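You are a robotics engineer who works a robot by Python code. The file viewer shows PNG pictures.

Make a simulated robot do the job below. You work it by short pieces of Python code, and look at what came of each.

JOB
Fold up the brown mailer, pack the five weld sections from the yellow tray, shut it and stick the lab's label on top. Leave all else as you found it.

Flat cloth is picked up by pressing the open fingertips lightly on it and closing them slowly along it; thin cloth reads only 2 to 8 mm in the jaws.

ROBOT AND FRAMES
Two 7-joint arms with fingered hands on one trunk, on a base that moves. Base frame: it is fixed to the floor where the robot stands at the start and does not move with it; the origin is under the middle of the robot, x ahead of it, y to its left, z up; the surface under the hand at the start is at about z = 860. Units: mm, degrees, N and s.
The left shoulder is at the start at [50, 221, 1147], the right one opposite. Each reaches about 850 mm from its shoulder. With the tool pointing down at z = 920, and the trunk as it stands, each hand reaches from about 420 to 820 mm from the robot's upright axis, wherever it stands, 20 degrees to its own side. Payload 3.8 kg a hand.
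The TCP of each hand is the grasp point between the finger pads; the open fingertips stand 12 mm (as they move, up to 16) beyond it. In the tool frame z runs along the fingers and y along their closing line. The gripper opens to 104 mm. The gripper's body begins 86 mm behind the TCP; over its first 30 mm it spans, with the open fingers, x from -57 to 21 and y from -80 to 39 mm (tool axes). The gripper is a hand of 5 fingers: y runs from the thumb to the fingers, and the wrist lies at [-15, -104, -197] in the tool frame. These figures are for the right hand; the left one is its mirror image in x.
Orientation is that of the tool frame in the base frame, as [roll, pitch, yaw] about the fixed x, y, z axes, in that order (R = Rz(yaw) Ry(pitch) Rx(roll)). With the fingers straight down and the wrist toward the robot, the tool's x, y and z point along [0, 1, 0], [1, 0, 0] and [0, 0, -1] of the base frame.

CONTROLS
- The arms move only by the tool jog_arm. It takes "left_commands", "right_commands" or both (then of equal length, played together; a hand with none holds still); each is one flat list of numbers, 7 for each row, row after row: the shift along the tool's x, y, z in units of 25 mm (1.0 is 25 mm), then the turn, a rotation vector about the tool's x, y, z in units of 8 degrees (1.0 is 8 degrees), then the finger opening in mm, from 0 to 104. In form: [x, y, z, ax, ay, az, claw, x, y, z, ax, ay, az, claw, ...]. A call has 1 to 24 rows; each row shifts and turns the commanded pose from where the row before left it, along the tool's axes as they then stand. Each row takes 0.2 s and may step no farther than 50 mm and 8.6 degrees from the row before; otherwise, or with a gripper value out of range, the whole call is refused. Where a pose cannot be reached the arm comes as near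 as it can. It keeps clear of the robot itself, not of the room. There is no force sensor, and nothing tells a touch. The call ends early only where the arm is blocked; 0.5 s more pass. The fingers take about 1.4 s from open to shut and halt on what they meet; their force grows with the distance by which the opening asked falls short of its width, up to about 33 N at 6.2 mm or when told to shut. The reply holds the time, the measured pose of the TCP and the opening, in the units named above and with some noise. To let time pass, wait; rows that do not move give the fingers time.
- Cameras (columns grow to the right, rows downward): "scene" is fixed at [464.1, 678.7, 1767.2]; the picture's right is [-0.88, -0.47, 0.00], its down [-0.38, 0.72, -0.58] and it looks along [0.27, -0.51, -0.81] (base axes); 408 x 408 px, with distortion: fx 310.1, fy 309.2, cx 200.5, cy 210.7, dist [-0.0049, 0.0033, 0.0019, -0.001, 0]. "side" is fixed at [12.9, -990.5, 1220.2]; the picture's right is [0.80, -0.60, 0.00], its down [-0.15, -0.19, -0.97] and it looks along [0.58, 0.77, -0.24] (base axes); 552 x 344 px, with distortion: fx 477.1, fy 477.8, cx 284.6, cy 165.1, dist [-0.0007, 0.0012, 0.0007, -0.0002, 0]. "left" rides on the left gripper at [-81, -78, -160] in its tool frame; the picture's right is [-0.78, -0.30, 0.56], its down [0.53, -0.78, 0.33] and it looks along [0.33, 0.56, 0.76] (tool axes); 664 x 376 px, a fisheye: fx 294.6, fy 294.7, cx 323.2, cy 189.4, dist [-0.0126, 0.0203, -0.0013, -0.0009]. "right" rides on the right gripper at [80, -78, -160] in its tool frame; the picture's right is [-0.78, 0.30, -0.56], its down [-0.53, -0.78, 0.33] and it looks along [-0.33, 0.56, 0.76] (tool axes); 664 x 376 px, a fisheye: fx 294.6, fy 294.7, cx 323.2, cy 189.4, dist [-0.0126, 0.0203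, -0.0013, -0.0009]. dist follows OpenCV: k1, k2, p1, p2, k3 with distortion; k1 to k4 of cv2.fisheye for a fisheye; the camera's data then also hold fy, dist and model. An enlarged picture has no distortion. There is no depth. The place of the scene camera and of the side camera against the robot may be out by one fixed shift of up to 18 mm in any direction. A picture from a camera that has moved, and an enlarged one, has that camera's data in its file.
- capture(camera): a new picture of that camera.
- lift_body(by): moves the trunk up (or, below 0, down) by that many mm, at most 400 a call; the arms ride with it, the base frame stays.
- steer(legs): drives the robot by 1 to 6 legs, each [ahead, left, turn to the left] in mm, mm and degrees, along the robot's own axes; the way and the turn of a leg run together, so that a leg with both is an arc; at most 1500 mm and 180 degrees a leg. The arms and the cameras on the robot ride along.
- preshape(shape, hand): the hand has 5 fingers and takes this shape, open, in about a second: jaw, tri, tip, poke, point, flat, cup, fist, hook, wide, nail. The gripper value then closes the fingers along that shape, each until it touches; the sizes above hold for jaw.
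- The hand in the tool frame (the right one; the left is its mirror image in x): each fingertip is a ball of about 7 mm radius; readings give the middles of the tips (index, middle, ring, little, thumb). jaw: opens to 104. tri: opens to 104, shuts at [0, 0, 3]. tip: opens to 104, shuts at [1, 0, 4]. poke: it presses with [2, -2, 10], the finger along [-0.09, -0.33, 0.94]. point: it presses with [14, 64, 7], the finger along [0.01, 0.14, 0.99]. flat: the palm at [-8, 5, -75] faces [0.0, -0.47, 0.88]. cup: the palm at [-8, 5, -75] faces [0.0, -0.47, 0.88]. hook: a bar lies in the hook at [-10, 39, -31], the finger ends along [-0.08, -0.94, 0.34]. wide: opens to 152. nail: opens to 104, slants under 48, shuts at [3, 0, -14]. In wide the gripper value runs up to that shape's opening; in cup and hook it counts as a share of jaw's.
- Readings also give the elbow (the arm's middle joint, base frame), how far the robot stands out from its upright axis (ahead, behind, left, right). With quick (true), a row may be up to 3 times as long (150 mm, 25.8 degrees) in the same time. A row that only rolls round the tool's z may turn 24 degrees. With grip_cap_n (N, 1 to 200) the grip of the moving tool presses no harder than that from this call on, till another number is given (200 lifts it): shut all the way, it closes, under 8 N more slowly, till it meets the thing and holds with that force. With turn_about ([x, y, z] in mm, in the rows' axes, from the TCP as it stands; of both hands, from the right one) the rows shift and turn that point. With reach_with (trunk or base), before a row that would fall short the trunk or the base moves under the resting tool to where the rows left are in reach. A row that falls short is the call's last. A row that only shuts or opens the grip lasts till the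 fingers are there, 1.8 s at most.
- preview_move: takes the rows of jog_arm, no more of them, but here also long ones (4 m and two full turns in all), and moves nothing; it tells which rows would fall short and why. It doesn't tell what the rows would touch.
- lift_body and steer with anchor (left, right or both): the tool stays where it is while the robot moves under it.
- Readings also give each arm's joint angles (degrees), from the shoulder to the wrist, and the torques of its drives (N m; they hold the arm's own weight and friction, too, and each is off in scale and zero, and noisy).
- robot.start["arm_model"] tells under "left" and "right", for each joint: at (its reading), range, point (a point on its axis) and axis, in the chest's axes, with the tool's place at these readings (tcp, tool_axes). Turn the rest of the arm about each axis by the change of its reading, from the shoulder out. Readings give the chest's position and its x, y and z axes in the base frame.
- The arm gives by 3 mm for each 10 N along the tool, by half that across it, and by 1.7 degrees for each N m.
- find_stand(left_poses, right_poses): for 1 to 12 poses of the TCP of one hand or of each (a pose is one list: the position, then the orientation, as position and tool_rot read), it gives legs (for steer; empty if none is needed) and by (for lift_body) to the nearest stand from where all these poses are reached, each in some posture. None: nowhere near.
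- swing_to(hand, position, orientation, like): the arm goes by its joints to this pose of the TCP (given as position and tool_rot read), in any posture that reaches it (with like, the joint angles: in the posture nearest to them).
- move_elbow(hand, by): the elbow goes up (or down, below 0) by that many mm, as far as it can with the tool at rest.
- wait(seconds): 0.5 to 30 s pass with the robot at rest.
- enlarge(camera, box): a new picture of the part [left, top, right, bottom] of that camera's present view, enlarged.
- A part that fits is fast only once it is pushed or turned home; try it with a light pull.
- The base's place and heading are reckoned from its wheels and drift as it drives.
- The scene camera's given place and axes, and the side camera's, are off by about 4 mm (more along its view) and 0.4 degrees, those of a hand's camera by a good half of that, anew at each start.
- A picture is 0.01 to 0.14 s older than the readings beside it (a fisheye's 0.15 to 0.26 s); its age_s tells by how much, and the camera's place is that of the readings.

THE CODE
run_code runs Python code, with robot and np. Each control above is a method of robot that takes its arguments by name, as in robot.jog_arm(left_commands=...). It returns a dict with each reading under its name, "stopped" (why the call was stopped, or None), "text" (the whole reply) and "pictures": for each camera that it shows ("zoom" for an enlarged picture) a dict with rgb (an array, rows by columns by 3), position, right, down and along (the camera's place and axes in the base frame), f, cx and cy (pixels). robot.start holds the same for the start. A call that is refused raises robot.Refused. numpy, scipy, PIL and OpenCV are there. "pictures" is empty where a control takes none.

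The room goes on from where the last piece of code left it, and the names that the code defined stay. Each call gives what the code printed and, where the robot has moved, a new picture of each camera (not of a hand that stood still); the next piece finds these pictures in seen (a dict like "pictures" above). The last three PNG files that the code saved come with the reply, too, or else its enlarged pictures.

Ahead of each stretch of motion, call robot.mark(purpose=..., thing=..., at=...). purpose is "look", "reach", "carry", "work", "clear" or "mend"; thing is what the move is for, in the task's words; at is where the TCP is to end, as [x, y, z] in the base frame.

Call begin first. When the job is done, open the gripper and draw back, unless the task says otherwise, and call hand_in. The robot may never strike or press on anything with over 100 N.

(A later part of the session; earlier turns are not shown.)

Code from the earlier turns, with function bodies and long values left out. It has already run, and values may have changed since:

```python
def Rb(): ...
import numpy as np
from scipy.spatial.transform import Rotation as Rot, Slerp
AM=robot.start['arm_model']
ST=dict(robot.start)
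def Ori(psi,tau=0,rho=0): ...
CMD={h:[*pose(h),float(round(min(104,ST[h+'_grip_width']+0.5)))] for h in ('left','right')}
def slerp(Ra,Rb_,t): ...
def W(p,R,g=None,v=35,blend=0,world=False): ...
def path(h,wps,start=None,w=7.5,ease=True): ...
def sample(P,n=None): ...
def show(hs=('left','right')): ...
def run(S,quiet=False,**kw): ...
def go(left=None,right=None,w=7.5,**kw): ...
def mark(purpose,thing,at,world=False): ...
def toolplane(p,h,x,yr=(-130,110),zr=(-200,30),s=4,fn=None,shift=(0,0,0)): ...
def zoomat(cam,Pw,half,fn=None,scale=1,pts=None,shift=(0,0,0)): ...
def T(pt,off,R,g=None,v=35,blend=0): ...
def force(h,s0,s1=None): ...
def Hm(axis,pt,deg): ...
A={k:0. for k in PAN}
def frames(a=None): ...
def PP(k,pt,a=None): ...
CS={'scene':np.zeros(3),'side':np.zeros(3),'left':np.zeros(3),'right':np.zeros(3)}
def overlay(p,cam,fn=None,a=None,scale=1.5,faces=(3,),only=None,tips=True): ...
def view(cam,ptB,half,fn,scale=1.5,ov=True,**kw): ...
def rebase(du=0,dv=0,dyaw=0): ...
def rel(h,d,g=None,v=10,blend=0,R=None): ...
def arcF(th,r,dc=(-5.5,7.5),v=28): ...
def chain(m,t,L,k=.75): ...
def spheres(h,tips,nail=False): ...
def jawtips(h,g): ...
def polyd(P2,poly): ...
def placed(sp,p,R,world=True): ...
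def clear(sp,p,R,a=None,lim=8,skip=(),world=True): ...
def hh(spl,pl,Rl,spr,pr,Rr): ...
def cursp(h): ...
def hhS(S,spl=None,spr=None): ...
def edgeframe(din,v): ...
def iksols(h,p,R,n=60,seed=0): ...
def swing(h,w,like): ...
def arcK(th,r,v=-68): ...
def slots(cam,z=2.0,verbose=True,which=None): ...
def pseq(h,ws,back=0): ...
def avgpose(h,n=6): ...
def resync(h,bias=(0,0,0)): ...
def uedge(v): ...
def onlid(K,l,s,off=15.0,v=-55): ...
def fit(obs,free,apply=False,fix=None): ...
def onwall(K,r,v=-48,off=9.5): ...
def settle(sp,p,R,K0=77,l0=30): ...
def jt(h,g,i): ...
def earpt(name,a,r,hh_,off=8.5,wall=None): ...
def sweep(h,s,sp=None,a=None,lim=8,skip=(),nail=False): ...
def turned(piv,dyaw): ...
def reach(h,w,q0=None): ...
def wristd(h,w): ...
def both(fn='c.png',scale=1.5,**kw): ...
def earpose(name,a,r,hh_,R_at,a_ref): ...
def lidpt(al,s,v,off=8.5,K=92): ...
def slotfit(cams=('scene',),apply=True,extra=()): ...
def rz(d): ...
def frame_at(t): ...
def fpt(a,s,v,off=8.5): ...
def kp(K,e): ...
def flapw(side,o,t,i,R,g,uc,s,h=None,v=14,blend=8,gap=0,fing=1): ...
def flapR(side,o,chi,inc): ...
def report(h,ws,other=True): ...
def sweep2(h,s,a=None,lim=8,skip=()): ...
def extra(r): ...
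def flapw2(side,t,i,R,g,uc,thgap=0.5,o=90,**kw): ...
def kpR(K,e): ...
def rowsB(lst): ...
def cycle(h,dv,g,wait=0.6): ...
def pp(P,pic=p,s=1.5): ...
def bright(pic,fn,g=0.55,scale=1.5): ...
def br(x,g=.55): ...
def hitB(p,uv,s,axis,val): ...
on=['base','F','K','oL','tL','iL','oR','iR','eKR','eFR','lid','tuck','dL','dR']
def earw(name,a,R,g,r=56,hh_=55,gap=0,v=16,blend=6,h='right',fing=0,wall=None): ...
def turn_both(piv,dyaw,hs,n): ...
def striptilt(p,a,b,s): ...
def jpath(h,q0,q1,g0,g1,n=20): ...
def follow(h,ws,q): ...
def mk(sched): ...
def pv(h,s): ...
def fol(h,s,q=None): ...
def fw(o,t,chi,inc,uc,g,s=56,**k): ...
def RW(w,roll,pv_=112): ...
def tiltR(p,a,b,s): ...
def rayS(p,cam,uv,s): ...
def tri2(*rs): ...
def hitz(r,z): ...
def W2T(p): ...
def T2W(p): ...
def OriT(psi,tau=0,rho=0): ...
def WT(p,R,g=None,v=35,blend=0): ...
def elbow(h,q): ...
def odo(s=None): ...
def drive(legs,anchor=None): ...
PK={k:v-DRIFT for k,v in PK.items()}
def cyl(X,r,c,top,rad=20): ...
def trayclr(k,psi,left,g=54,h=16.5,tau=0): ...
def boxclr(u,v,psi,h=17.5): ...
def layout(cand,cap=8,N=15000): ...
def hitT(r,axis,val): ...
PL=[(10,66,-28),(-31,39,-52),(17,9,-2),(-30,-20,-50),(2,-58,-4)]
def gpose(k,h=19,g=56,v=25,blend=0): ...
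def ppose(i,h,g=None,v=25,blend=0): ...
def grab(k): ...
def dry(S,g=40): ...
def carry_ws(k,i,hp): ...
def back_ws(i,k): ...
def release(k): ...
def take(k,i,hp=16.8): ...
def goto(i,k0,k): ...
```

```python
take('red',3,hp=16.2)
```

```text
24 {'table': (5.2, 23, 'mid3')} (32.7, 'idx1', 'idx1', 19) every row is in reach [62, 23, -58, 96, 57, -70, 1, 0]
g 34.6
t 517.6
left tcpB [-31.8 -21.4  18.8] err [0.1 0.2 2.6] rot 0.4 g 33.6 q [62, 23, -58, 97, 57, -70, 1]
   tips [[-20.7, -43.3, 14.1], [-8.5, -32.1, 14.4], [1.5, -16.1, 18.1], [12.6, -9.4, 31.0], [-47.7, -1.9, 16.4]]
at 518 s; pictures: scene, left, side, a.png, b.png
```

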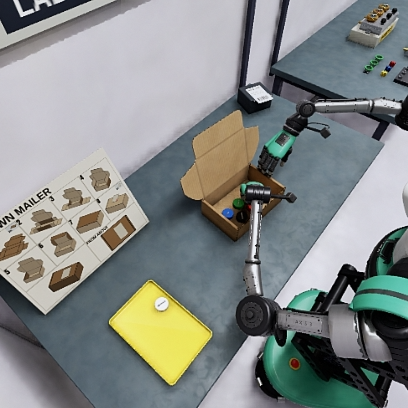

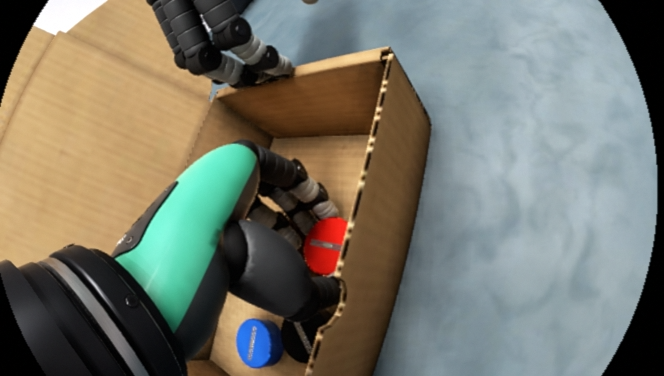

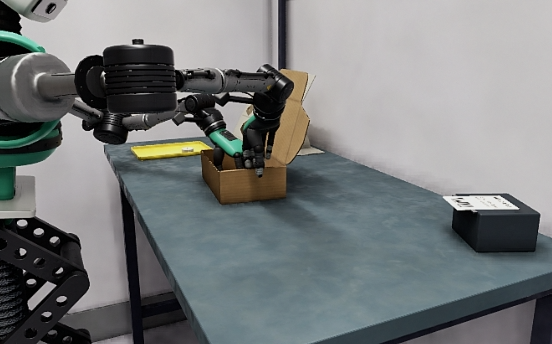

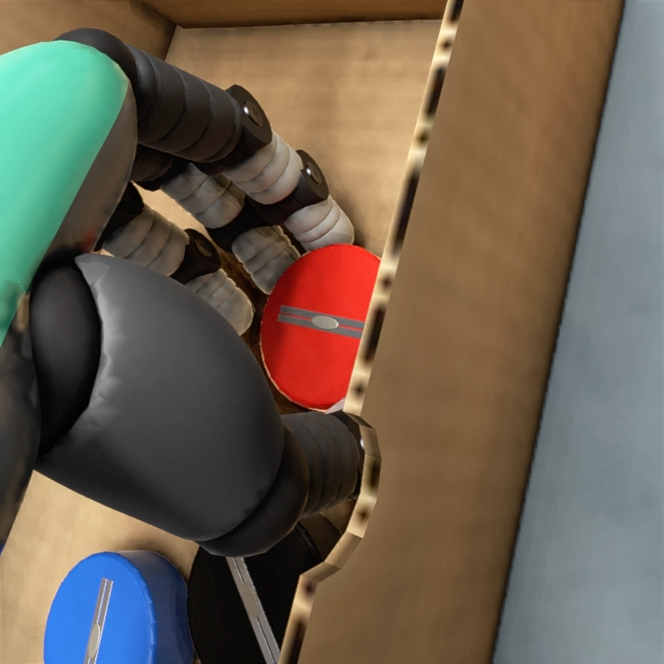

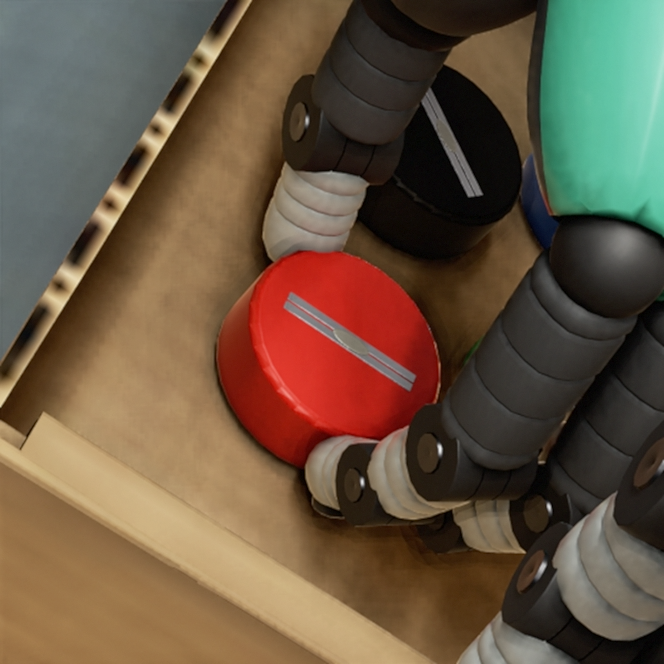

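```python
pg=goto(3,'red','white')
```

```text
20 {'table': (6.8, 19, 'mid3')} (37.2, 'idx1', 'idx2', 2) every row is in reach [34, 79, -31, 103, 65, -53, 24, 0]
open 48.4
t 523.7
left tcpB [-80.5 439.8  18.8] err [0.8 1.8 1. ] rot 0.4 g 54.7 q [37, 79, -34, 102, 66, -52, 23]
   tips [[-45.1, 438.9, 15.5], [-47.6, 456.7, 14.3], [-50.5, 472.7, 17.8], [-50.4, 487.6, 30.1], [-115.1, 434.7, 15.9]]
at 524 s; pictures: scene, left, side, a.png, b.png
```

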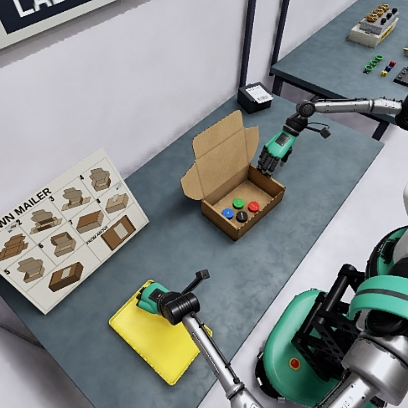

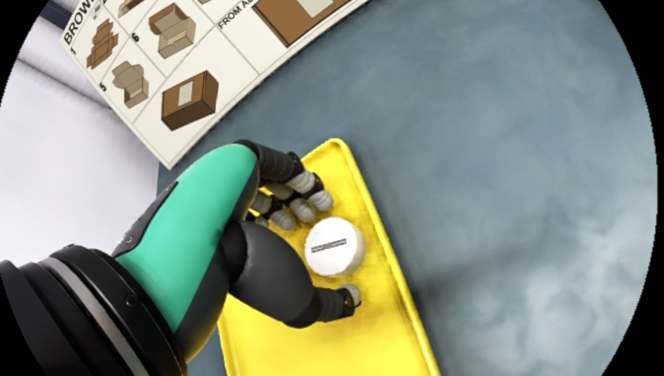

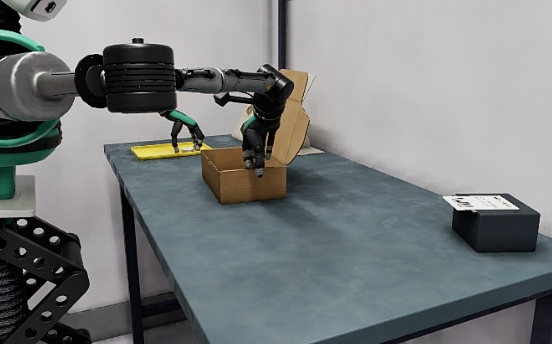

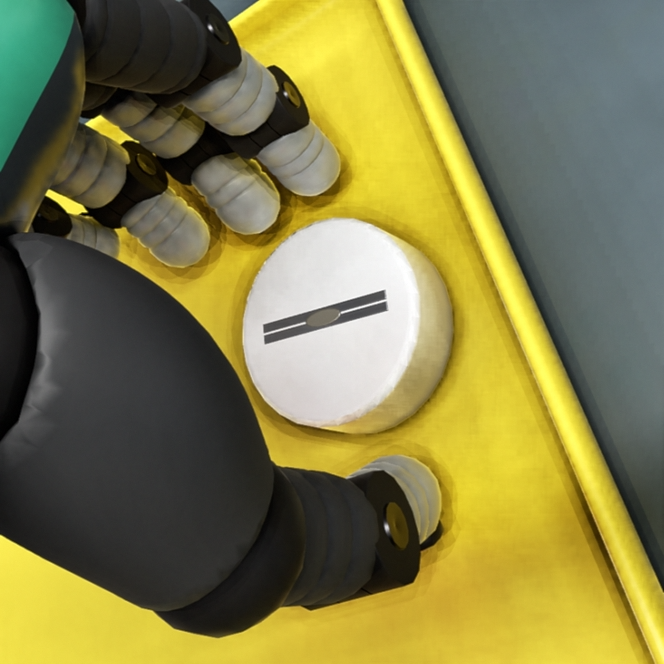

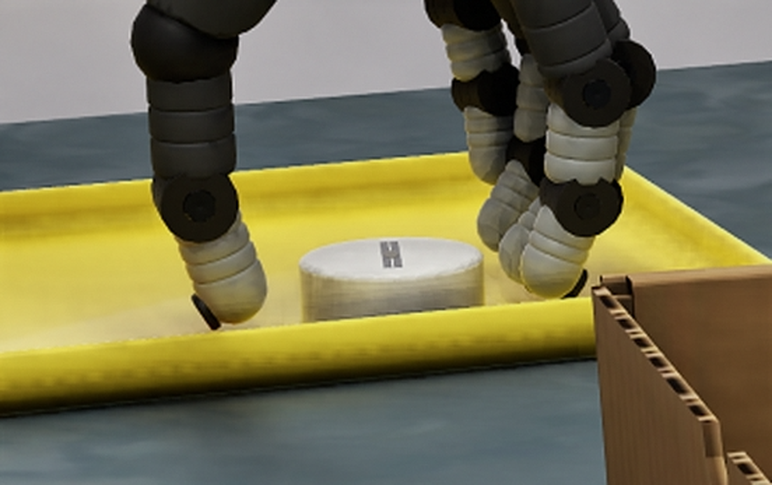

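```python
PL[4]=(0,-58,-7)
take('white',4,hp=16.2)
```

```text
21 {'table': (5.2, 20, 'mid3')} (17.1, 'palm', 'mid1', 17) every row is in reach [67, 10, -67, 90, 28, -82, 53, 0]
g 34.3
t 529.7
left tcpB [  0.1 -59.8  18.3] err [0.4 0.7 2.1] rot 0.4 g 31.4 q [67, 10, -67, 91, 29, -82, 53]
   tips [[21.7, -68.1, 14.3], [23.2, -51.9, 14.1], [20.9, -33.7, 17.1], [23.8, -19.0, 29.9], [-24.5, -56.1, 15.5]]
at 530 s; pictures: scene, left, side, a.png, b.png
```

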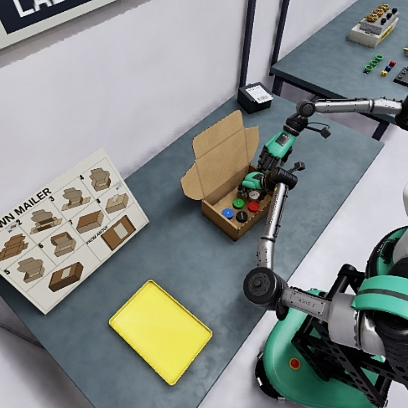

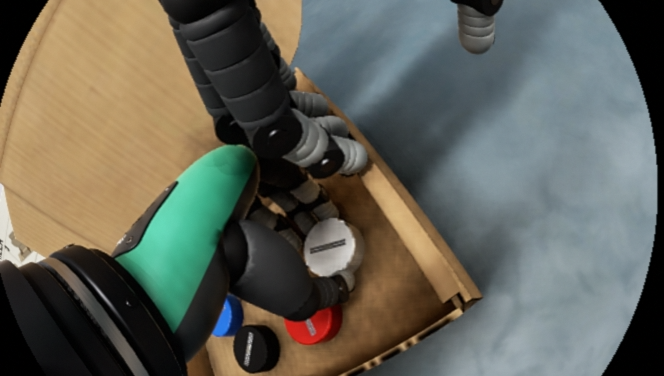

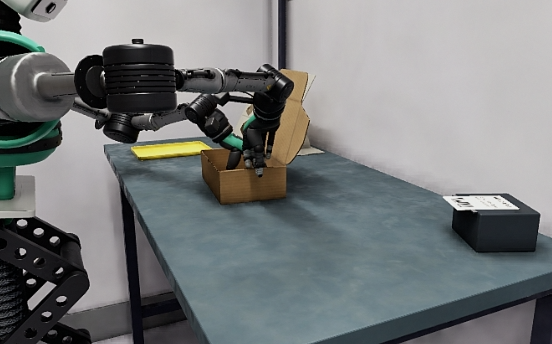

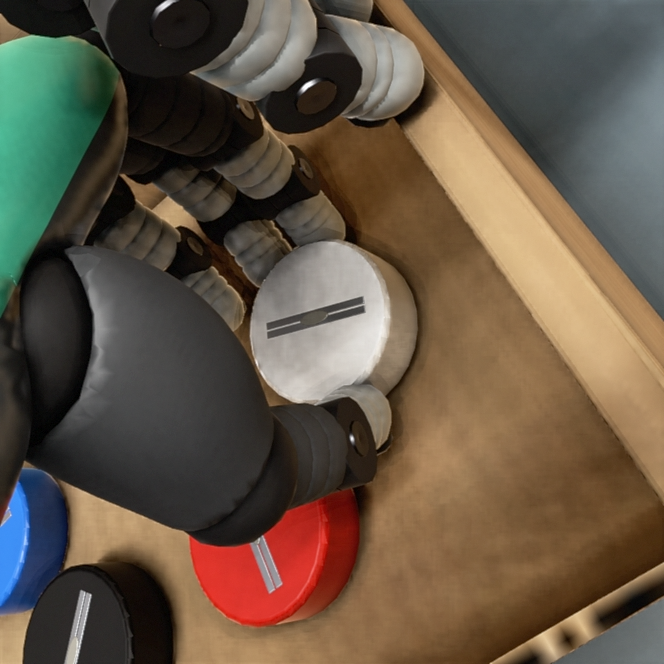

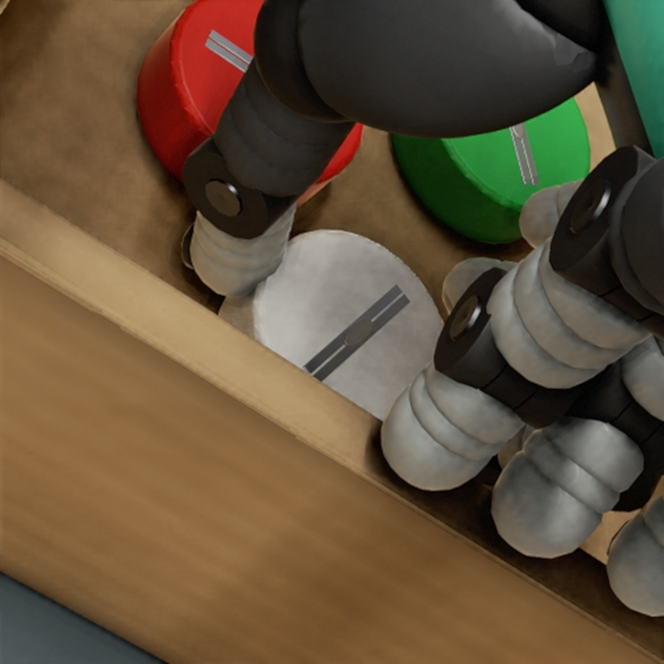

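```python
ps=view('scene',[90,0,190],62,'a.png',only=on,scale=2.2)
pa=view('side',[110,0,190],100,'b.png',only=on,scale=2)
print(on)
```

```text
['base', 'F', 'K', 'oL', 'tL', 'iL', 'oR', 'iR', 'eKR', 'eFR', 'lid', 'tuck', 'dL', 'dR']
at 530 s; pictures: a.png, b.png
```

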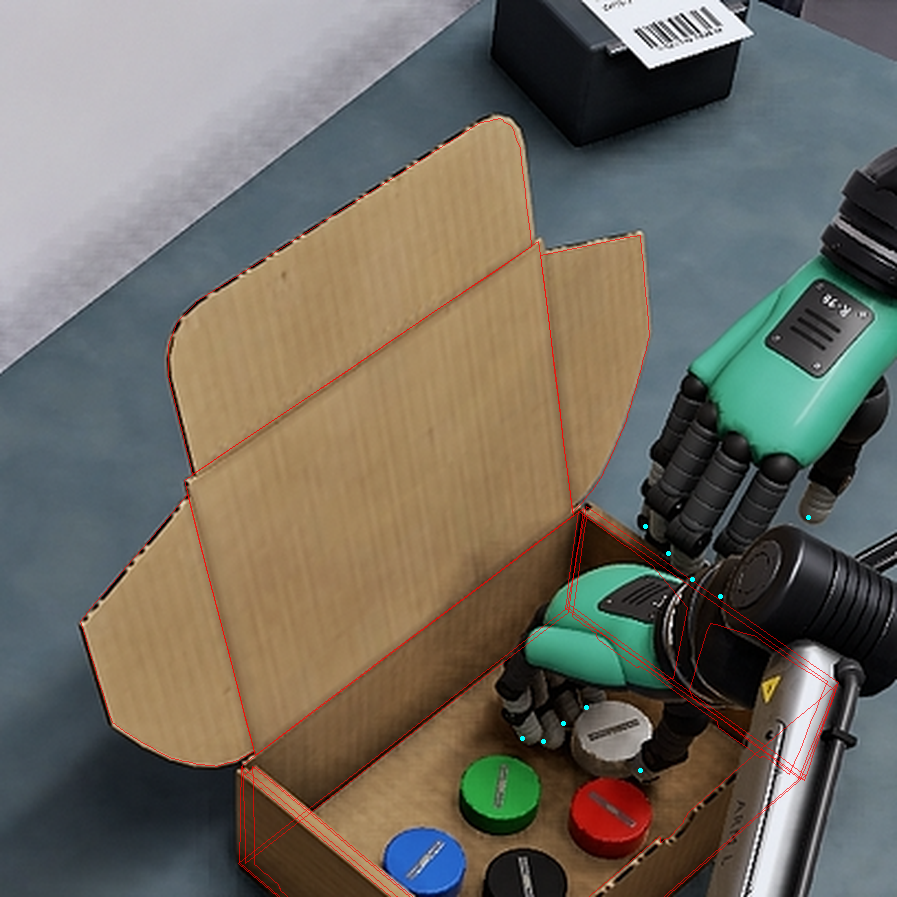

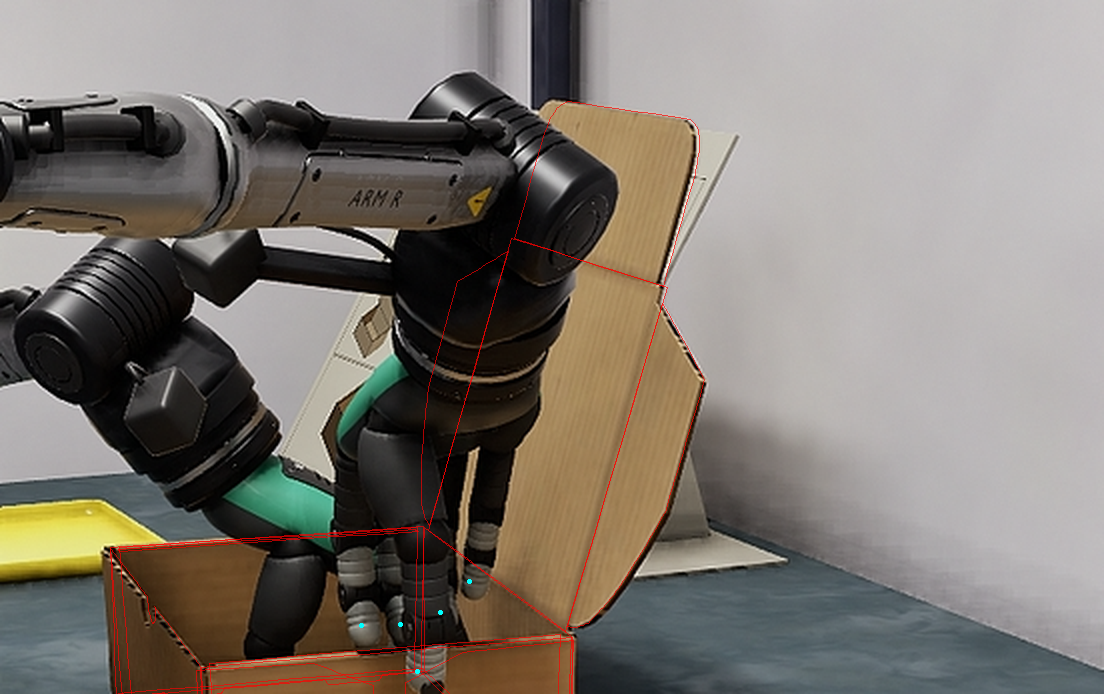

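```python
def Rax(ax,deg): return Rot.from_rotvec(np.radians(deg)*np.array(ax,float)/np.linalg.norm(ax)).as_matrix()
def pinchw(h,k,pt,gam,a=None,ah=None,sl=0,back=0,g=None,v=20,blend=0,side=0):
    "pinch of panel k at pt, fingers on its outer face, coming from the hand's own side; gam: approach turned toward the tip of the lid"
    s=1 if h=='left' else -1
    z=np.array([-np.sin(np.radians(gam)),-s*np.cos(np.radians(gam)),0]);y=np.array([0,0,-1.]);Rp=np.c_[np.cross(y,z),y,z]
    Rp=Rax([s,0,0],sl)@Rp
    R=frames({**(a or {}),**(ah or {})})[k][:3,:3]@Rp;P=PP(k,[*pt,1.5],a)
    w=W(P-R@np.array([s*1.0,-.5+side,3.3+back]),R,g,v,blend);w['a']=a or {};return w
def qtrack(h,ws,q=None):
    q=np.array(ST[h+'_joint angles'] if q is None else q,float);out=[]
    s=sample(path(h,ws[1:],start=[ws[0]['p'],ws[0]['R'],20]))
    return fol(h,[(ws[0]['p'],ws[0]['R'],20)]+s,q)
for gam,sl in[(0,20),(20,20),(20,28),(35,25)]:
    ws=[pinchw('left','tuck',(311+50,90),gam,a={'tuck':b},sl=sl,g=3) for b in(0,35,70,105)]
    print('gam',gam,'sl',sl);report('left',ws)
    pre=[ppose(4,125,49),W([-20,120,230],slerp(Ori(-7),Rb().T@ws[0]['R'],.5),45),pinchw('left','tuck',(361,90),gam,sl=sl,back=50,g=40)]
    s=sample(path('left',pre+ws));f=fol('left',s);print(len(s),f[len(s)-15],f[-8],f[-1],max(x[-1] for x in f))
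print(np.round(AM['left']['range']).tolist())
```

```text
gam 0 sl 20
[0] [142.  93. 275.] {'lid:lit3': 3.0, 'tuck:idx3': 0.2, 'tuck:mid3': 0.2, 'tuck:ring3': -0.2, 'tuck:lit3': -2.5, 'tuck:th3': -0.4} table 99 wd 511 243.0
[35] [112.  93. 274.] {'lid:lit3': 3.7, 'tuck:idx3': 0.2, 'tuck:mid3': 0.2, 'tuck:ring3': -0.2, 'tuck:lit3': -2.5, 'tuck:th3': -0.4} table 99 wd 496 231.0
[70] [ 87.  93. 256.] {'lid:lit3': 2.9, 'tuck:idx3': 0.2, 'tuck:mid3': 0.2, 'tuck:ring3': -0.2, 'tuck:lit3': -2.5, 'tuck:th3': -0.4} table 70 wd 557 217.5
[105] [ 77.  93. 227.] {'lid:lit3': 2.3, 'tuck:idx3': 0.2, 'tuck:mid3': 0.2, 'tuck:ring3': -0.2, 'tuck:lit3': -2.5, 'tuck:th3': -0.4, 'dL:palm': -12.4, 'dL:lit1': 4.9, 'dL:wrist': -2.8} table 16 wd 655 203.5
36 [57, 14, -15, 83, 58, -53, 72, 0] [43, -3, 2, 75, 112, -46, -27, 0] [77, -2, 16, 2, 129, -106, -94, 28] 28
gam 20 sl 20
[0] [143.  93. 276.] {'tuck:idx3': 1.0, 'tuck:mid3': -1.0, 'tuck:ring3': -3.2, 'tuck:th3': -0.6} table 99 wd 540 242.7
[35] [111.  93. 275.] {'tuck:idx3': 1.0, 'tuck:mid3': -1.0, 'tuck:ring3': -3.2, 'tuck:th3': -0.6} table 99 wd 470 230.8
[70] [ 86.  93. 257.] {'tuck:idx3': 1.0, 'tuck:mid3': -1.0, 'tuck:ring3': -3.2, 'tuck:th3': -0.6} table 99 wd 492 217.2
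[105] [ 76.  93. 228.] {'tuck:idx3': 1.0, 'tuck:mid3': -1.0, 'tuck:ring3': -3.2, 'tuck:th3': -0.6} table 21 wd 589 203.3
37 [68, 16, -22, 77, 55, -67, 67, 0] [41, 18, -17, 92, 95, -21, -2, 0] [51, -8, 11, 49, 132, -78, -91, 0] 0
gam 20 sl 28
[0] [142.  93. 276.] {'tuck:idx3': 0.9, 'tuck:mid2': 4.5, 'tuck:mid3': -1.9, 'tuck:ring3': -5.3, 'tuck:th3': -1.1} table 99 wd 521 241.9
[35] [111.  93. 275.] {'tuck:idx3': 0.9, 'tuck:mid2': 4.5, 'tuck:mid3': -1.9, 'tuck:ring3': -5.3, 'tuck:th3': -1.1} table 99 wd 450 230.0
[70] [ 86.  93. 257.] {'tuck:idx3': 0.9, 'tuck:mid2': 4.5, 'tuck:mid3': -1.9, 'tuck:ring3': -5.3, 'tuck:th3': -1.1} table 99 wd 483 216.4
[105] [ 76.  93. 227.] {'tuck:idx3': 0.9, 'tuck:mid2': 4.5, 'tuck:mid3': -1.9, 'tuck:ring3': -5.3, 'tuck:th3': -1.1} table 2 wd 593 202.4
36 [68, 16, -24, 82, 45, -70, 79, 0] [43, 27, -29, 96, 47, -3, 56, 0] [59, 15, -52, 46, 28, 76, 62, 0] 0
gam 35 sl 25
[0] [143.  92. 277.] {'tuck:idx3': 1.6, 'tuck:mid3': -2.5, 'tuck:ring3': -4.3, 'tuck:th3': -1.0} table 99 wd 557 242.0
[35] [111.  92. 276.] {'tuck:idx3': 1.6, 'tuck:mid3': -2.5, 'tuck:ring3': -4.3, 'tuck:th3': -1.0} table 99 wd 451 230.1
[70] [ 86.  92. 258.] {'tuck:idx3': 1.6, 'tuck:mid3': -2.5, 'tuck:ring3': -4.3, 'tuck:th3': -1.0} table 99 wd 444 216.5
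[105] [ 75.  92. 228.] {'tuck:idx3': 1.6, 'tuck:mid3': -2.5, 'tuck:ring3': -4.3, 'tuck:th3': -1.0} table 20 wd 542 202.6
37 [78, 14, -29, 72, 48, -79, 69, 0] [43, 24, -24, 103, 28, -23, 63, 0] [43, 17, -32, 70, 15, 52, 53, 0] 0
[[-66.0, 170.0], [-23.0, 147.0], [-147.0, 147.0], [2.0, 144.0], [-164.0, 164.0], [-115.0, 115.0], [-172.0, 172.0]]
at 530 s; pictures: none, as the robot has not moved
```

```python
def tuckw(b,lead,gam=65,lid=None,pt=(311+57,55),**kw):
    a={'tuck':b,'lid':A['lid'] if lid is None else lid}
    return pinchw('left','tuck',pt,gam,a=a,ah={'tuck':b+lead},**kw)
for gam,pt in[(65,(368,60)),(78,(368,50)),(90,(368,30))]:
    ws=[tuckw(b,ld,gam,pt=pt,g=3,lid=l) for b,ld,l in((0,22,-15),(35,8,-15),(70,-8,-15),(105,-25,-15))]
    print('gam',gam);report('left',ws)
    pre=[ppose(4,125,49),W([10,20,270],slerp(Ori(-7),Rb().T@ws[0]['R'],.7),45),tuckw(0,22,gam,pt=pt,back=40,g=45)]
    s=sample(path('left',pre+ws));f=fol('left',s);print(len(s),f[len(s)-11],f[-6],f[-1],max(x[-1] for x in f))
qL=f[-1][:7]
def dustw(h,th,al,lead,gam,pt=(112,47),**kw):
    s=1 if h=='left' else -1;k='dL' if s>0 else 'dR'
    a={'lid':92-th,'dL':al,'dR':al,'tuck':kw.pop('tuck',58)}
    return pinchw(h,k,(156.7+pt[0],s*(112.5+pt[1])),gam,a=a,ah={k:al+lead},**kw)
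for gam0,gam1 in[(25,55),(35,65),(45,75)]:
    print('gam',gam0,gam1)
    K=[(107,0,22,gam0),(107,32,4,gam0),(107,64,-14,gam0),(107,97,-32,gam0),(87,97,-32,gam0+10),(67,97,-32,gam0+20),(47,97,-32,gam1)]
    WL=[dustw('left',*k,g=3) for k in K];WR=[dustw('right',*k,g=3) for k in K]
    report('left',WL,other=False)
    print('hh',[hh(spheres('left',jawtips('left',3)),a['p'],a['R'],spheres('right',jawtips('right',3)),b['p'],b['R'])[0] for a,b in zip(WL,WR)],'wdR',[wristd('right',w) for w in WR])
```

```text
gam 65
[0, -15] [144.  60. 284.] {'tuck:idx3': -1.0, 'tuck:mid3': 1.7, 'tuck:ring3': 3.8, 'tuck:lit3': 3.7, 'tuck:th3': -0.4} table 99 wd 574 221.2
[35, -15] [109.  60. 284.] {'tuck:idx3': 0.1, 'tuck:mid3': 1.1, 'tuck:ring3': 2.5, 'tuck:lit3': 3.7, 'tuck:th3': 0.0} table 99 wd 478 208.0
[70, -15] [ 80.  60. 263.] {'tuck:idx3': 0.7, 'tuck:mid3': -0.3, 'tuck:ring3': 0.3, 'tuck:lit3': 2.8, 'tuck:th3': -0.2} table 99 wd 412 191.9
[105, -15] [ 68.  60. 230.] {'tuck:idx3': 0.6, 'tuck:mid3': -2.4, 'tuck:ring3': -2.8, 'tuck:lit3': 0.9, 'tuck:th2': 2.8, 'tuck:th3': -1.8} table 99 wd 400 176.6
29 [93, 8, -36, 54, 53, -79, 29, 0] [70, 23, -36, 96, 39, -62, 40, 0] [38, 25, -31, 111, 3, -23, 45, 0] 0
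gam 78
[0, -15] [144.  50. 284.] {'tuck:idx3': -0.5, 'tuck:mid3': 0.9, 'tuck:ring3': 1.6, 'tuck:lit3': 0.0, 'tuck:th3': -0.5} table 99 wd 582 213.1
[35, -15] [109.  50. 284.] {'tuck:idx3': 0.3, 'tuck:mid3': 0.8, 'tuck:ring3': 1.7, 'tuck:lit3': 2.3, 'tuck:th3': -0.0} table 99 wd 479 199.3
[70, -15] [ 80.  50. 263.] {'tuck:idx3': 0.5, 'tuck:mid3': 0.0, 'tuck:ring3': 1.1, 'tuck:lit3': 4.2, 'tuck:th3': -0.2} table 99 wd 406 182.8
[105, -15] [ 68.  50. 230.] {'tuck:idx3': -0.0, 'tuck:mid3': -1.5, 'tuck:ring3': -0.4, 'tuck:th2': 3.4, 'tuck:th3': -1.9} table 99 wd 389 149.0
28 [99, 4, -43, 50, 47, -82, 28, 0] [78, 21, -46, 95, 30, -71, 45, 0] [48, 29, -46, 114, -23, -41, 68, 0] 0
gam 90
[0, -15] [144.  29. 284.] {'tuck:idx3': 0.1, 'tuck:mid3': 0.1, 'tuck:ring3': -0.5, 'tuck:lit3': -1.3, 'tuck:th3': -0.5} table 99 wd 594 189.2
[35, -15] [109.  29. 284.] {'tuck:idx3': 0.5, 'tuck:mid3': 0.5, 'tuck:ring3': 0.9, 'tuck:lit3': 1.5, 'tuck:th3': -0.0} table 99 wd 490 165.6
[70, -15] [ 80.  29. 263.] {'tuck:idx3': 0.3, 'tuck:mid3': 0.3, 'tuck:ring3': 1.9, 'tuck:th3': -0.1} table 99 wd 417 139.7
[105, -15] [ 68.  29. 230.] {'tuck:idx3': -0.6, 'tuck:mid3': -0.6, 'tuck:ring3': 2.0, 'tuck:th2': 3.5, 'tuck:th3': -1.9} table 99 wd 398 102.3
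28 [105, -4, -50, 42, 42, -84, 27, 0] [85, 17, -56, 92, 23, -79, 49, 0] [65, 29, -67, 112, -29, -64, 78, 0] 0
gam 25 55
[-15, 0, 0, 58] [115. 162. 188.] {'dL:idx3': 1.2, 'dL:mid2': 4.4, 'dL:mid3': -1.5, 'dL:ring3': -4.5, 'dL:th3': -0.7} table 99 wd 517 
[-15, 32, 32, 58] [ 91. 155. 196.] {'dL:idx3': 0.7, 'dL:mid3': 0.2, 'dL:ring3': 0.5, 'dL:th3': -0.0} table 99 wd 459 
[-15, 64, 64, 58] [ 74. 135. 201.] {'dL:idx3': -0.6, 'dL:mid3': 1.1, 'dL:ring3': 4.6, 'dL:th2': 1.5, 'dL:th3': -0.2} table 99 wd 423 
[-15, 97, 97, 58] [ 69. 108. 202.] {'dL:idx3': -2.8, 'dL:mid3': 1.0, 'dL:th2': -4.8, 'dL:th3': -4.3} table 99 wd 424 
[5, 97, 97, 58] [ 28. 108. 191.] {'dL:idx3': -3.3, 'dL:mid3': 1.9, 'dL:th2': -4.2, 'dL:th3': -3.7} table 99 wd 362 
[25, 97, 97, 58] [ -7. 108. 166.] {'dL:idx3': -3.7, 'dL:mid3': 2.6, 'dL:th2': -2.2, 'dL:th3': -2.3} table 99 wd 327 
[45, 97, 97, 58] [-31. 108. 131.] {'dL:idx3': -4.1, 'dL:mid3': 3.3, 'dL:th2': -0.3, 'dL:th3': -1.2} table 89 wd 333 
hh [297.0, 278.9, 237.3, 92.4, 79.4, 54.9, 26.0] wdR [440, 390, 370, 391, 337, 311, 326]
gam 35 65
[-15, 0, 0, 58] [115. 162. 188.] {'dL:idx3': 1.6, 'dL:mid2': 4.4, 'dL:mid3': -2.1, 'dL:ring3': -5.8, 'dL:th3': -0.8} table 99 wd 530 
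[-15, 32, 32, 58] [ 91. 154. 196.] {'dL:idx3': 0.8, 'dL:mid3': 0.1, 'dL:ring3': 0.2, 'dL:th3': -0.0} table 99 wd 478 
[-15, 64, 64, 58] [ 74. 135. 201.] {'dL:idx3': -0.9, 'dL:mid3': 1.5, 'dL:th2': 2.0, 'dL:th3': -0.2} table 99 wd 446 
[-15, 97, 97, 58] [ 69. 108. 202.] {'dL:idx3': -3.3, 'dL:mid3': 1.9, 'dL:th2': -4.2, 'dL:th3': -3.7} table 99 wd 450 
[5, 97, 97, 58] [ 28. 108. 191.] {'dL:idx3': -3.7, 'dL:mid3': 2.6, 'dL:th2': -2.2, 'dL:th3': -2.3} table 99 wd 382 
[25, 97, 97, 58] [ -6. 108. 166.] {'dL:idx3': -4.1, 'dL:mid3': 3.3, 'dL:th2': -0.3, 'dL:th3': -1.2} table 99 wd 336 
[45, 97, 97, 58] [-31. 107. 131.] {'dL:idx3': -4.4, 'dL:mid3': 3.8, 'dL:th2': 1.5, 'dL:th3': -1.0} table 96 wd 329 
hh [296.7, 278.6, 203.3, 79.4, 54.9, 26.0, -3.7] wdR [456, 412, 395, 417, 357, 321, 324]
gam 45 75
[-15, 0, 0, 58] [116. 161. 189.] {'dL:idx3': 1.9, 'dL:mid2': 4.4, 'dL:mid3': -2.6, 'dL:ring3': -5.5, 'dL:th3': -0.8} table 99 wd 545 
[-15, 32, 32, 58] [ 91. 154. 196.] {'dL:idx3': 0.9, 'dL:mid3': 0.0, 'dL:ring3': 0.0, 'dL:th3': -0.1} table 99 wd 499 
[-15, 64, 64, 58] [ 75. 135. 201.] {'dL:idx3': -1.1, 'dL:mid3': 1.8, 'dL:th2': 2.9, 'dL:th3': -0.2} table 99 wd 474 
[-15, 97, 97, 58] [ 70. 108. 203.] {'dL:idx3': -3.7, 'dL:mid3': 2.6, 'dL:th2': -2.2, 'dL:th3': -2.3} table 99 wd 481 
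[5, 97, 97, 58] [ 29. 108. 191.] {'dL:idx3': -4.1, 'dL:mid3': 3.3, 'dL:th2': -0.3, 'dL:th3': -1.2} table 99 wd 407 
[25, 97, 97, 58] [ -6. 107. 167.] {'dL:idx3': -4.4, 'dL:mid3': 3.8, 'dL:th2': 1.5, 'dL:th3': -1.0} table 99 wd 353 
[45, 97, 97, 58] [-30. 107. 131.] {'tuck:th1': -0.7, 'dL:idx3': -4.5, 'dL:mid3': 4.2, 'dL:th2': 3.1, 'dL:th3': -0.9} table 99 wd 335 
hh [296.4, 254.8, 161.9, 54.9, 26.0, -3.7, -33.3] wdR [474, 437, 425, 448, 383, 339, 331]
at 530 s; pictures: none, as the robot has not moved
```

```python
def dustw(h,th,al,sl,gam,pt=(121,38),tw=0,**kw):
    s=1 if h=='left' else -1;k='dL' if s>0 else 'dR'
    a={'lid':92-th,'dL':al,'dR':al,'tuck':kw.pop('tuck',58)}
    return pinchw(h,k,(156.7+pt[0],s*(112.5+pt[1])),gam,a=a,ah={k:al+tw},sl=sl,**kw)
for gam,pt in[(50,(120,42)),(60,(121,38)),(45,(118,46))]:
    print('gam',gam,pt)
    K=[(107,0,15),(103,32,0),(96,64,-14),(86,97,-26),(67,97,-26),(47,97,-26)]
    WL=[dustw('left',*k,gam,pt,g=3) for k in K];WR=[dustw('right',*k,gam,pt,g=3) for k in K]
    report('left',WL,other=False)
    print('hh',[hh(spheres('left',jawtips('left',3)),a['p'],a['R'],spheres('right',jawtips('right',3)),b['p'],b['R'])[0] for a,b in zip(WL,WR)],'wdR',[wristd('right',w) for w in WR])
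    for h,WW,q0 in(('left',WL,[70,23,-36,96,39,-62,40]),('right',WR,ST['right_joint angles'])):
        f=qtrack(h,WW,q0);print(h,len(f),f[0],f[len(f)//3],f[2*len(f)//3],f[-1],max(x[-1] for x in f))
```

```text
gam 50 (120, 42)
[-15, 0, 0, 58] [118. 156. 196.] {'dL:idx3': 1.7, 'dL:mid3': -1.7, 'dL:ring3': -4.6, 'dL:th3': -0.5} table 99 wd 569 
[-11, 32, 32, 58] [ 88. 150. 204.] {'dL:idx3': 0.5, 'dL:mid3': 0.5, 'dL:ring3': 1.5, 'dL:th3': 0.0} table 99 wd 498 
[-4, 64, 64, 58] [ 57. 132. 205.] {'dL:idx3': -1.2, 'dL:mid3': 2.0, 'dL:th3': -0.1} table 99 wd 434 
[6, 97, 97, 58] [ 31. 108. 199.] {'dL:idx3': -3.0, 'dL:mid3': 2.8, 'dL:th2': 4.0, 'dL:th3': -0.7} table 99 wd 404 
[25, 97, 97, 58] [ -5. 108. 175.] {'dL:idx3': -3.0, 'dL:mid3': 2.8, 'dL:th2': 4.0, 'dL:th3': -0.7} table 99 wd 340 
[45, 97, 97, 58] [-33. 108. 140.] {'dL:idx3': -3.0, 'dL:mid3': 2.8, 'dL:th2': 4.0, 'dL:th3': -0.7} table 85 wd 340 
hh [288.3, 233.3, 135.8, 17.9, 17.9, 17.9] wdR [498, 437, 389, 383, 328, 336]
left 16 [80, 18, -32, 59, 57, -86, 45, 0] [69, 26, -38, 99, 32, -94, 90, 0] [62, 25, -52, 117, 0, -107, 124, 0] [46, 37, -71, 125, -43, -92, 155, 0] 0
right 16 [131, 49, -124, 85, 110, -47, 70, 0] [150, 41, -138, 112, 75, -58, 138, 0] [112, 37, -102, 121, 41, -110, 172, 0] [47, 35, -73, 126, -48, -112, 153, 0] 14
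gam 60 (121, 38)
[-15, 0, 0, 58] [119. 151. 197.] {'dL:idx3': 1.8, 'dL:mid3': -2.0, 'dL:ring3': -5.1, 'dL:th3': -0.5} table 99 wd 581 
[-11, 32, 32, 58] [ 91. 146. 204.] {'dL:idx3': 0.5, 'dL:mid3': 0.5, 'dL:ring3': 1.5, 'dL:th3': 0.0} table 99 wd 521 
[-4, 64, 64, 58] [ 61. 130. 206.] {'dL:idx3': -1.3, 'dL:mid3': 2.2, 'dL:th3': -0.1} table 99 wd 466 
[6, 97, 97, 58] [ 35. 109. 200.] {'dL:idx3': -3.2, 'dL:mid3': 3.2, 'dL:th3': -0.6} table 99 wd 436 
[25, 97, 97, 58] [ -2. 109. 178.] {'dL:idx3': -3.2, 'dL:mid3': 3.2, 'dL:th3': -0.6} table 99 wd 357 
[45, 97, 97, 58] [-31. 109. 143.] {'dL:idx3': -3.2, 'dL:mid3': 3.2, 'dL:th3': -0.6} table 99 wd 333 
hh [231.9, 167.5, 87.6, 1.1, 1.1, 1.1] wdR [516, 465, 424, 414, 345, 329]
left 16 [86, 15, -37, 53, 53, -89, 42, 0] [76, 22, -43, 91, 33, -101, 85, 0] [71, 23, -56, 111, 11, -113, 122, 0] [56, 37, -74, 127, -28, -101, 149, 0] 0
right 16 [131, 43, -122, 79, 108, -56, 67, 0] [147, 36, -134, 103, 86, -64, 126, 0] [132, 30, -119, 115, 65, -97, 172, 0] [42, 30, -63, 127, -45, -113, 139, 0] 30
gam 45 (118, 46)
[-15, 0, 0, 58] [118. 160. 194.] {'dL:idx3': 1.6, 'dL:mid3': -1.5, 'dL:ring3': -4.2, 'dL:th3': -0.4} table 99 wd 562 
[-11, 32, 32, 58] [ 85. 153. 202.] {'dL:idx3': 0.5, 'dL:mid3': 0.5, 'dL:ring3': 1.5, 'dL:th3': -0.0} table 99 wd 486 
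[-4, 64, 64, 58] [ 53. 134. 203.] {'dL:idx3': -1.1, 'dL:mid3': 1.8, 'dL:th3': -0.2} table 99 wd 417 
[6, 97, 97, 58] [ 27. 108. 196.] {'dL:idx3': -2.8, 'dL:mid3': 2.5, 'dL:th2': 2.7, 'dL:th3': -0.7} table 99 wd 388 
[25, 97, 97, 58] [ -8. 108. 172.] {'dL:idx3': -2.8, 'dL:mid3': 2.5, 'dL:th2': 2.7, 'dL:th3': -0.7} table 99 wd 334 
[45, 97, 97, 58] [-35. 108. 135.] {'dL:idx3': -2.8, 'dL:mid3': 2.5, 'dL:th2': 2.7, 'dL:th3': -0.7} table 63 wd 348 
hh [296.4, 268.7, 161.0, 24.7, 24.7, 24.7] wdR [489, 422, 370, 367, 323, 343]
left 16 [77, 20, -29, 62, 59, -83, 47, 0] [64, 28, -36, 104, 31, -91, 93, 0] [58, 26, -52, 120, -5, -103, 127, 0] [42, 37, -69, 123, -50, -88, 160, 0] 0
right 16 [132, 52, -125, 88, 110, -43, 71, 0] [151, 44, -139, 116, 68, -56, 146, 0] [104, 39, -97, 124, 31, -113, 172, 0] [51, 37, -80, 124, -49, -113, 161, 0] 15
at 530 s; pictures: none, as the robot has not moved
```

```python
def pinchw(h,k,pt,gam,a=None,ah=None,sl=0,back=0,g=None,v=20,blend=0,side=0):
    "sl>0: the hand comes from the inner face's side"
    s=1 if h=='left' else -1
    z=np.array([-np.sin(np.radians(gam)),-s*np.cos(np.radians(gam)),0]);y=np.array([0,0,-1.]);Rp=np.c_[np.cross(y,z),y,z]
    Rp=Rp@Rax([1,0,0],sl)
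    R=frames({**(a or {}),**(ah or {})})[k][:3,:3]@Rp;P=PP(k,[*pt,1.5],a)
    w=W(P-R@np.array([s*1.0,-.5+side,3.3+back]),R,g,v,blend);w['a']=a or {};return w
w=pinchw('left','dL',(277,150),60,sl=20);print(Rb().T@w['R'])
```

```text
[[-0.14785403  0.81007986 -0.56737097]
 [ 0.8660254  -0.17101007 -0.46984631]
 [-0.47763918 -0.56082634 -0.67626521]]
at 530 s; pictures: none, as the robot has not moved
```

```python
def pinchw(h,k,pt,gam,a=None,ah=None,sl=0,back=0,g=None,v=20,blend=0,side=0):
    "sl>0: the hand comes from the inner face's side"
    s=1 if h=='left' else -1
    z=np.array([-np.sin(np.radians(gam)),-s*np.cos(np.radians(gam)),0]);y=np.array([0,0,-1.]);Rp=np.c_[np.cross(y,z),y,z]
    Rp=Rp@Rax([1,0,0],-sl)
    R=frames({**(a or {}),**(ah or {})})[k][:3,:3]@Rp;P=PP(k,[*pt,1.5],a)
    w=W(P-R@np.array([s*1.0,-.5+side,3.3+back]),R,g,v,blend);w['a']=a or {};return w
def evald(gam,pt,K,tw=None):
    WL=[dustw('left',*k[:3],gam+(k[4] if len(k)>4 else 0),pt,tw=k[3],g=3) for k in K];WR=[dustw('right',*k[:3],gam+(k[4] if len(k)>4 else 0),pt,tw=k[3],g=3) for k in K]
    report('left',WL,other=False)
    print('hh',[hh(spheres('left',jawtips('left',3)),a['p'],a['R'],spheres('right',jawtips('right',3)),b['p'],b['R'])[0] for a,b in zip(WL,WR)],'wdR',[wristd('right',w) for w in WR])
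    for h,WW,q0 in(('left',WL,[70,23,-36,96,39,-62,40]),('right',WR,[70,23,-36,96,39,-62,40])):
        f=qtrack(h,WW,q0);print(h,len(f),f[0],f[len(f)//3],f[2*len(f)//3],f[-1],max(x[-1] for x in f))
for gam,pt in[(35,(117,48)),(50,(120,42)),(60,(121,38))]:
    print('gam',gam,pt)
    evald(gam,pt,[(107,0,10,0),(103,32,-2,-3),(96,64,-14,-6),(86,96,-26,-10),(67,96,-26,-10),(47,96,-26,-10)])
```

```text
gam 35 (117, 48)
[-15, 0, 0, 58] [117. 163. 193.] {'dL:idx3': 0.5, 'dL:mid3': 0.5, 'dL:ring3': 0.8, 'dL:th3': -0.1} table 99 wd 557 
[-11, 32, 32, 58] [ 84. 155. 201.] {'dL:idx3': 0.2, 'dL:mid3': 0.7, 'dL:ring3': 2.5, 'dL:th3': -0.0} table 99 wd 479 
[-4, 64, 64, 58] [ 51. 136. 202.] {'dL:idx3': -0.6, 'dL:mid3': 0.4, 'dL:ring3': 3.6, 'dL:th2': 2.2, 'dL:th3': -0.6} table 99 wd 407 
[6, 96, 96, 58] [ 25. 109. 194.] {'dL:idx3': -2.2, 'dL:mid3': -0.5, 'dL:ring3': 4.2, 'dL:th2': 0.3, 'dL:th3': -3.9} table 99 wd 357 
[25, 96, 96, 58] [-10. 109. 169.] {'dL:idx3': -2.2, 'dL:mid3': -0.5, 'dL:ring3': 4.2, 'dL:th2': 0.3, 'dL:th3': -3.9} table 99 wd 314 
[45, 96, 96, 58] [-35. 109. 132.] {'tL:lit3': 3.9, 'dL:idx3': -2.2, 'dL:mid3': -0.5, 'dL:ring3': 4.2, 'dL:th2': 0.3, 'dL:th3': -3.9} table 41 wd 344 
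hh [300.4, 282.6, 239.0, 139.4, 139.4, 139.4] wdR [478, 408, 350, 323, 287, 324]
left 16 [70, 23, -25, 64, 70, -75, 39, 0] [58, 32, -30, 104, 41, -80, 93, 0] [44, 31, -39, 126, 1, -84, 133, 0] [18, 38, -45, 124, -59, -54, 172, 0] 0
right 16 [53, 37, -14, 91, 64, -75, 58, 0] [48, 39, -21, 119, 32, -90, 106, 0] [42, 33, -40, 133, -9, -100, 141, 0] [22, 42, -56, 129, -62, -80, 172, 0] 0
gam 50 (120, 42)
[-15, 0, 0, 58] [118. 156. 196.] {'dL:idx3': 0.5, 'dL:mid3': 0.5, 'dL:ring3': 0.8, 'dL:th3': -0.1} table 99 wd 564 
[-11, 32, 32, 58] [ 88. 150. 204.] {'dL:idx3': 0.1, 'dL:mid3': 0.8, 'dL:ring3': 2.7, 'dL:th3': -0.0} table 99 wd 508 
[-4, 64, 64, 58] [ 57. 133. 205.] {'dL:idx3': -0.7, 'dL:mid3': 0.6, 'dL:ring3': 4.1, 'dL:th3': -0.5} table 99 wd 453 
[6, 96, 96, 58] [ 31. 110. 198.] {'dL:idx3': -2.3, 'dL:mid3': -0.0, 'dL:th2': 4.1, 'dL:th3': -3.3} table 99 wd 401 
[25, 96, 96, 58] [ -5. 110. 175.] {'dL:idx3': -2.3, 'dL:mid3': -0.0, 'dL:th2': 4.1, 'dL:th3': -3.3} table 99 wd 323 
[45, 96, 96, 58] [-33. 110. 139.] {'dL:idx3': -2.3, 'dL:mid3': -0.0, 'dL:th2': 4.1, 'dL:th3': -3.3} table 92 wd 309 
hh [285.4, 253.8, 200.3, 135.5, 135.5, 135.5] wdR [491, 444, 402, 365, 293, 288]
left 17 [78, 21, -31, 61, 64, -80, 35, 0] [72, 27, -36, 90, 45, -91, 82, 0] [57, 28, -41, 119, 18, -98, 129, 0] [30, 43, -50, 132, -30, -68, 156, 0] 0
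right 17 [63, 35, -22, 87, 58, -84, 53, 0] [62, 35, -28, 106, 39, -101, 95, 0] [58, 35, -43, 127, 15, -111, 143, 0] [41, 47, -66, 136, -35, -95, 166, 0] 0
gam 60 (121, 38)
[-15, 0, 0, 58] [118. 151. 198.] {'dL:idx3': 0.5, 'dL:mid3': 0.5, 'dL:ring3': 0.8, 'dL:th3': -0.1} table 99 wd 569 
[-11, 32, 32, 58] [ 91. 146. 204.] {'dL:idx3': 0.1, 'dL:mid3': 0.9, 'dL:ring3': 2.9, 'dL:th3': -0.0} table 99 wd 530 
[-4, 64, 64, 58] [ 61. 131. 206.] {'dL:idx3': -0.8, 'dL:mid3': 0.8, 'dL:ring3': 4.3, 'dL:th3': -0.4} table 99 wd 489 
[6, 96, 96, 58] [ 35. 110. 200.] {'dL:idx3': -2.3, 'dL:mid3': 0.3, 'dL:th2': 4.8, 'dL:th3': -3.0} table 99 wd 438 
[25, 96, 96, 58] [ -1. 110. 178.] {'dL:idx3': -2.3, 'dL:mid3': 0.3, 'dL:th2': 4.8, 'dL:th3': -3.0} table 99 wd 344 
[45, 96, 96, 58] [-30. 110. 143.] {'dL:idx3': -2.3, 'dL:mid3': 0.3, 'dL:th2': 4.8, 'dL:th3': -3.0} table 99 wd 301 
hh [260.1, 185.4, 157.4, 132.1, 132.1, 132.1] wdR [500, 471, 441, 400, 312, 278]
left 17 [82, 19, -36, 59, 60, -83, 32, 0] [79, 22, -41, 81, 44, -98, 76, 0] [65, 24, -40, 109, 27, -107, 125, 0] [37, 42, -50, 134, -14, -78, 148, 0] 0
right 17 [69, 34, -27, 84, 54, -89, 49, 0] [70, 31, -33, 97, 39, -108, 89, 0] [72, 38, -50, 118, 36, -114, 147, 0] [58, 49, -73, 138, -13, -103, 168, 0] 0
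at 530 s; pictures: none, as the robot has not moved
```

```python
def tuckw(b,sl,gam=65,lid=None,pt=(367,58),**kw):
    a={'tuck':b,'lid':A['lid'] if lid is None else lid}
    return pinchw('left','tuck',pt,gam,a=a,sl=sl,**kw)
w0=tuckw(0,18,g=24,v=14);wh=tuckw(0,18,back=42,g=40,v=35,blend=18)
Rt=Rb().T@w0['R']
ws1=[ppose(4,34,49,v=16),W([-4,-45,130],Ori(-8),49,v=34,blend=40),W([60,55,318],slerp(Ori(-8),Rt,.85),44,v=45,blend=45),wh,w0]
s1=sample(path('left',ws1,start=[CMD['left'][0],CMD['left'][1],49.]))
print(len(s1),sweep2('left',s1,lim=12,skip=('base',)),hhS({'left':s1}),pv('left',s1),fol('left',s1)[-1])
wsF=[tuckw(b,sl,g=0,v=14) for b,sl in((15,14),(30,8),(45,2),(60,-5),(75,-12),(90,-19),(105,-25))]
report('left',wsF)
sF=sample(path('left',wsF,start=[w0['p'],w0['R'],0],w=6));print(len(sF),pv('left',s1[1::2]+sF[::2]+sF[-1:]),fol('left',s1+sF)[-1])
```

```text
15 {'tuck:mid3': (9.0, 12), 'tuck:ring3': (8.6, 12), 'tuck:idx3': (10.1, 13), 'tuck:lit3': (7.3, 14), 'tuck:th3': (9.1, 14), 'table': (13.7, 0, 'mid3')} (18.6, 'palm', 'mid2', 0) every row is in reach [94, 5, -39, 51, 48, -82, 38, 0]
[15, -15] [130.  58. 285.] {'tuck:idx3': -1.1, 'tuck:mid3': -1.1, 'tuck:ring3': -1.1, 'tuck:lit3': -2.0, 'tuck:th3': -1.7} table 99 wd 535 214.5
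[30, -15] [115.  59. 284.] {'tuck:idx3': -1.0, 'tuck:mid3': -1.0, 'tuck:ring3': -0.5, 'tuck:lit3': -0.2, 'tuck:th3': -1.5} table 99 wd 495 208.7
[45, -15] [100.  58. 279.] {'tuck:idx3': -1.0, 'tuck:mid3': -1.0, 'tuck:ring3': -0.1, 'tuck:lit3': 1.5, 'tuck:th3': -1.5} table 99 wd 459 202.4
[60, -15] [ 88.  58. 270.] {'tuck:idx3': -1.1, 'tuck:mid3': -1.1, 'tuck:ring3': 0.3, 'tuck:lit3': 3.3, 'tuck:th2': 4.4, 'tuck:th3': -1.6} table 99 wd 433 196.0
[75, -15] [ 78.  58. 259.] {'tuck:idx3': -1.3, 'tuck:mid3': -1.3, 'tuck:ring3': 0.5, 'tuck:lit3': 5.0, 'tuck:th2': 2.6, 'tuck:th3': -1.7} table 99 wd 414 189.3
[90, -15] [ 72.  58. 245.] {'tuck:idx3': -1.6, 'tuck:mid3': -1.6, 'tuck:ring3': 0.6, 'tuck:th2': 1.1, 'tuck:th3': -2.0} table 99 wd 404 182.9
[105, -15] [ 69.  58. 230.] {'tuck:idx3': -2.0, 'tuck:mid3': -2.0, 'tuck:ring3': 0.6, 'tuck:th2': 0.2, 'tuck:th3': -3.5} table 99 wd 404 176.8
13 every row is in reach [44, 31, -35, 110, 12, -22, 35, 0]
at 530 s; pictures: scene, side
```

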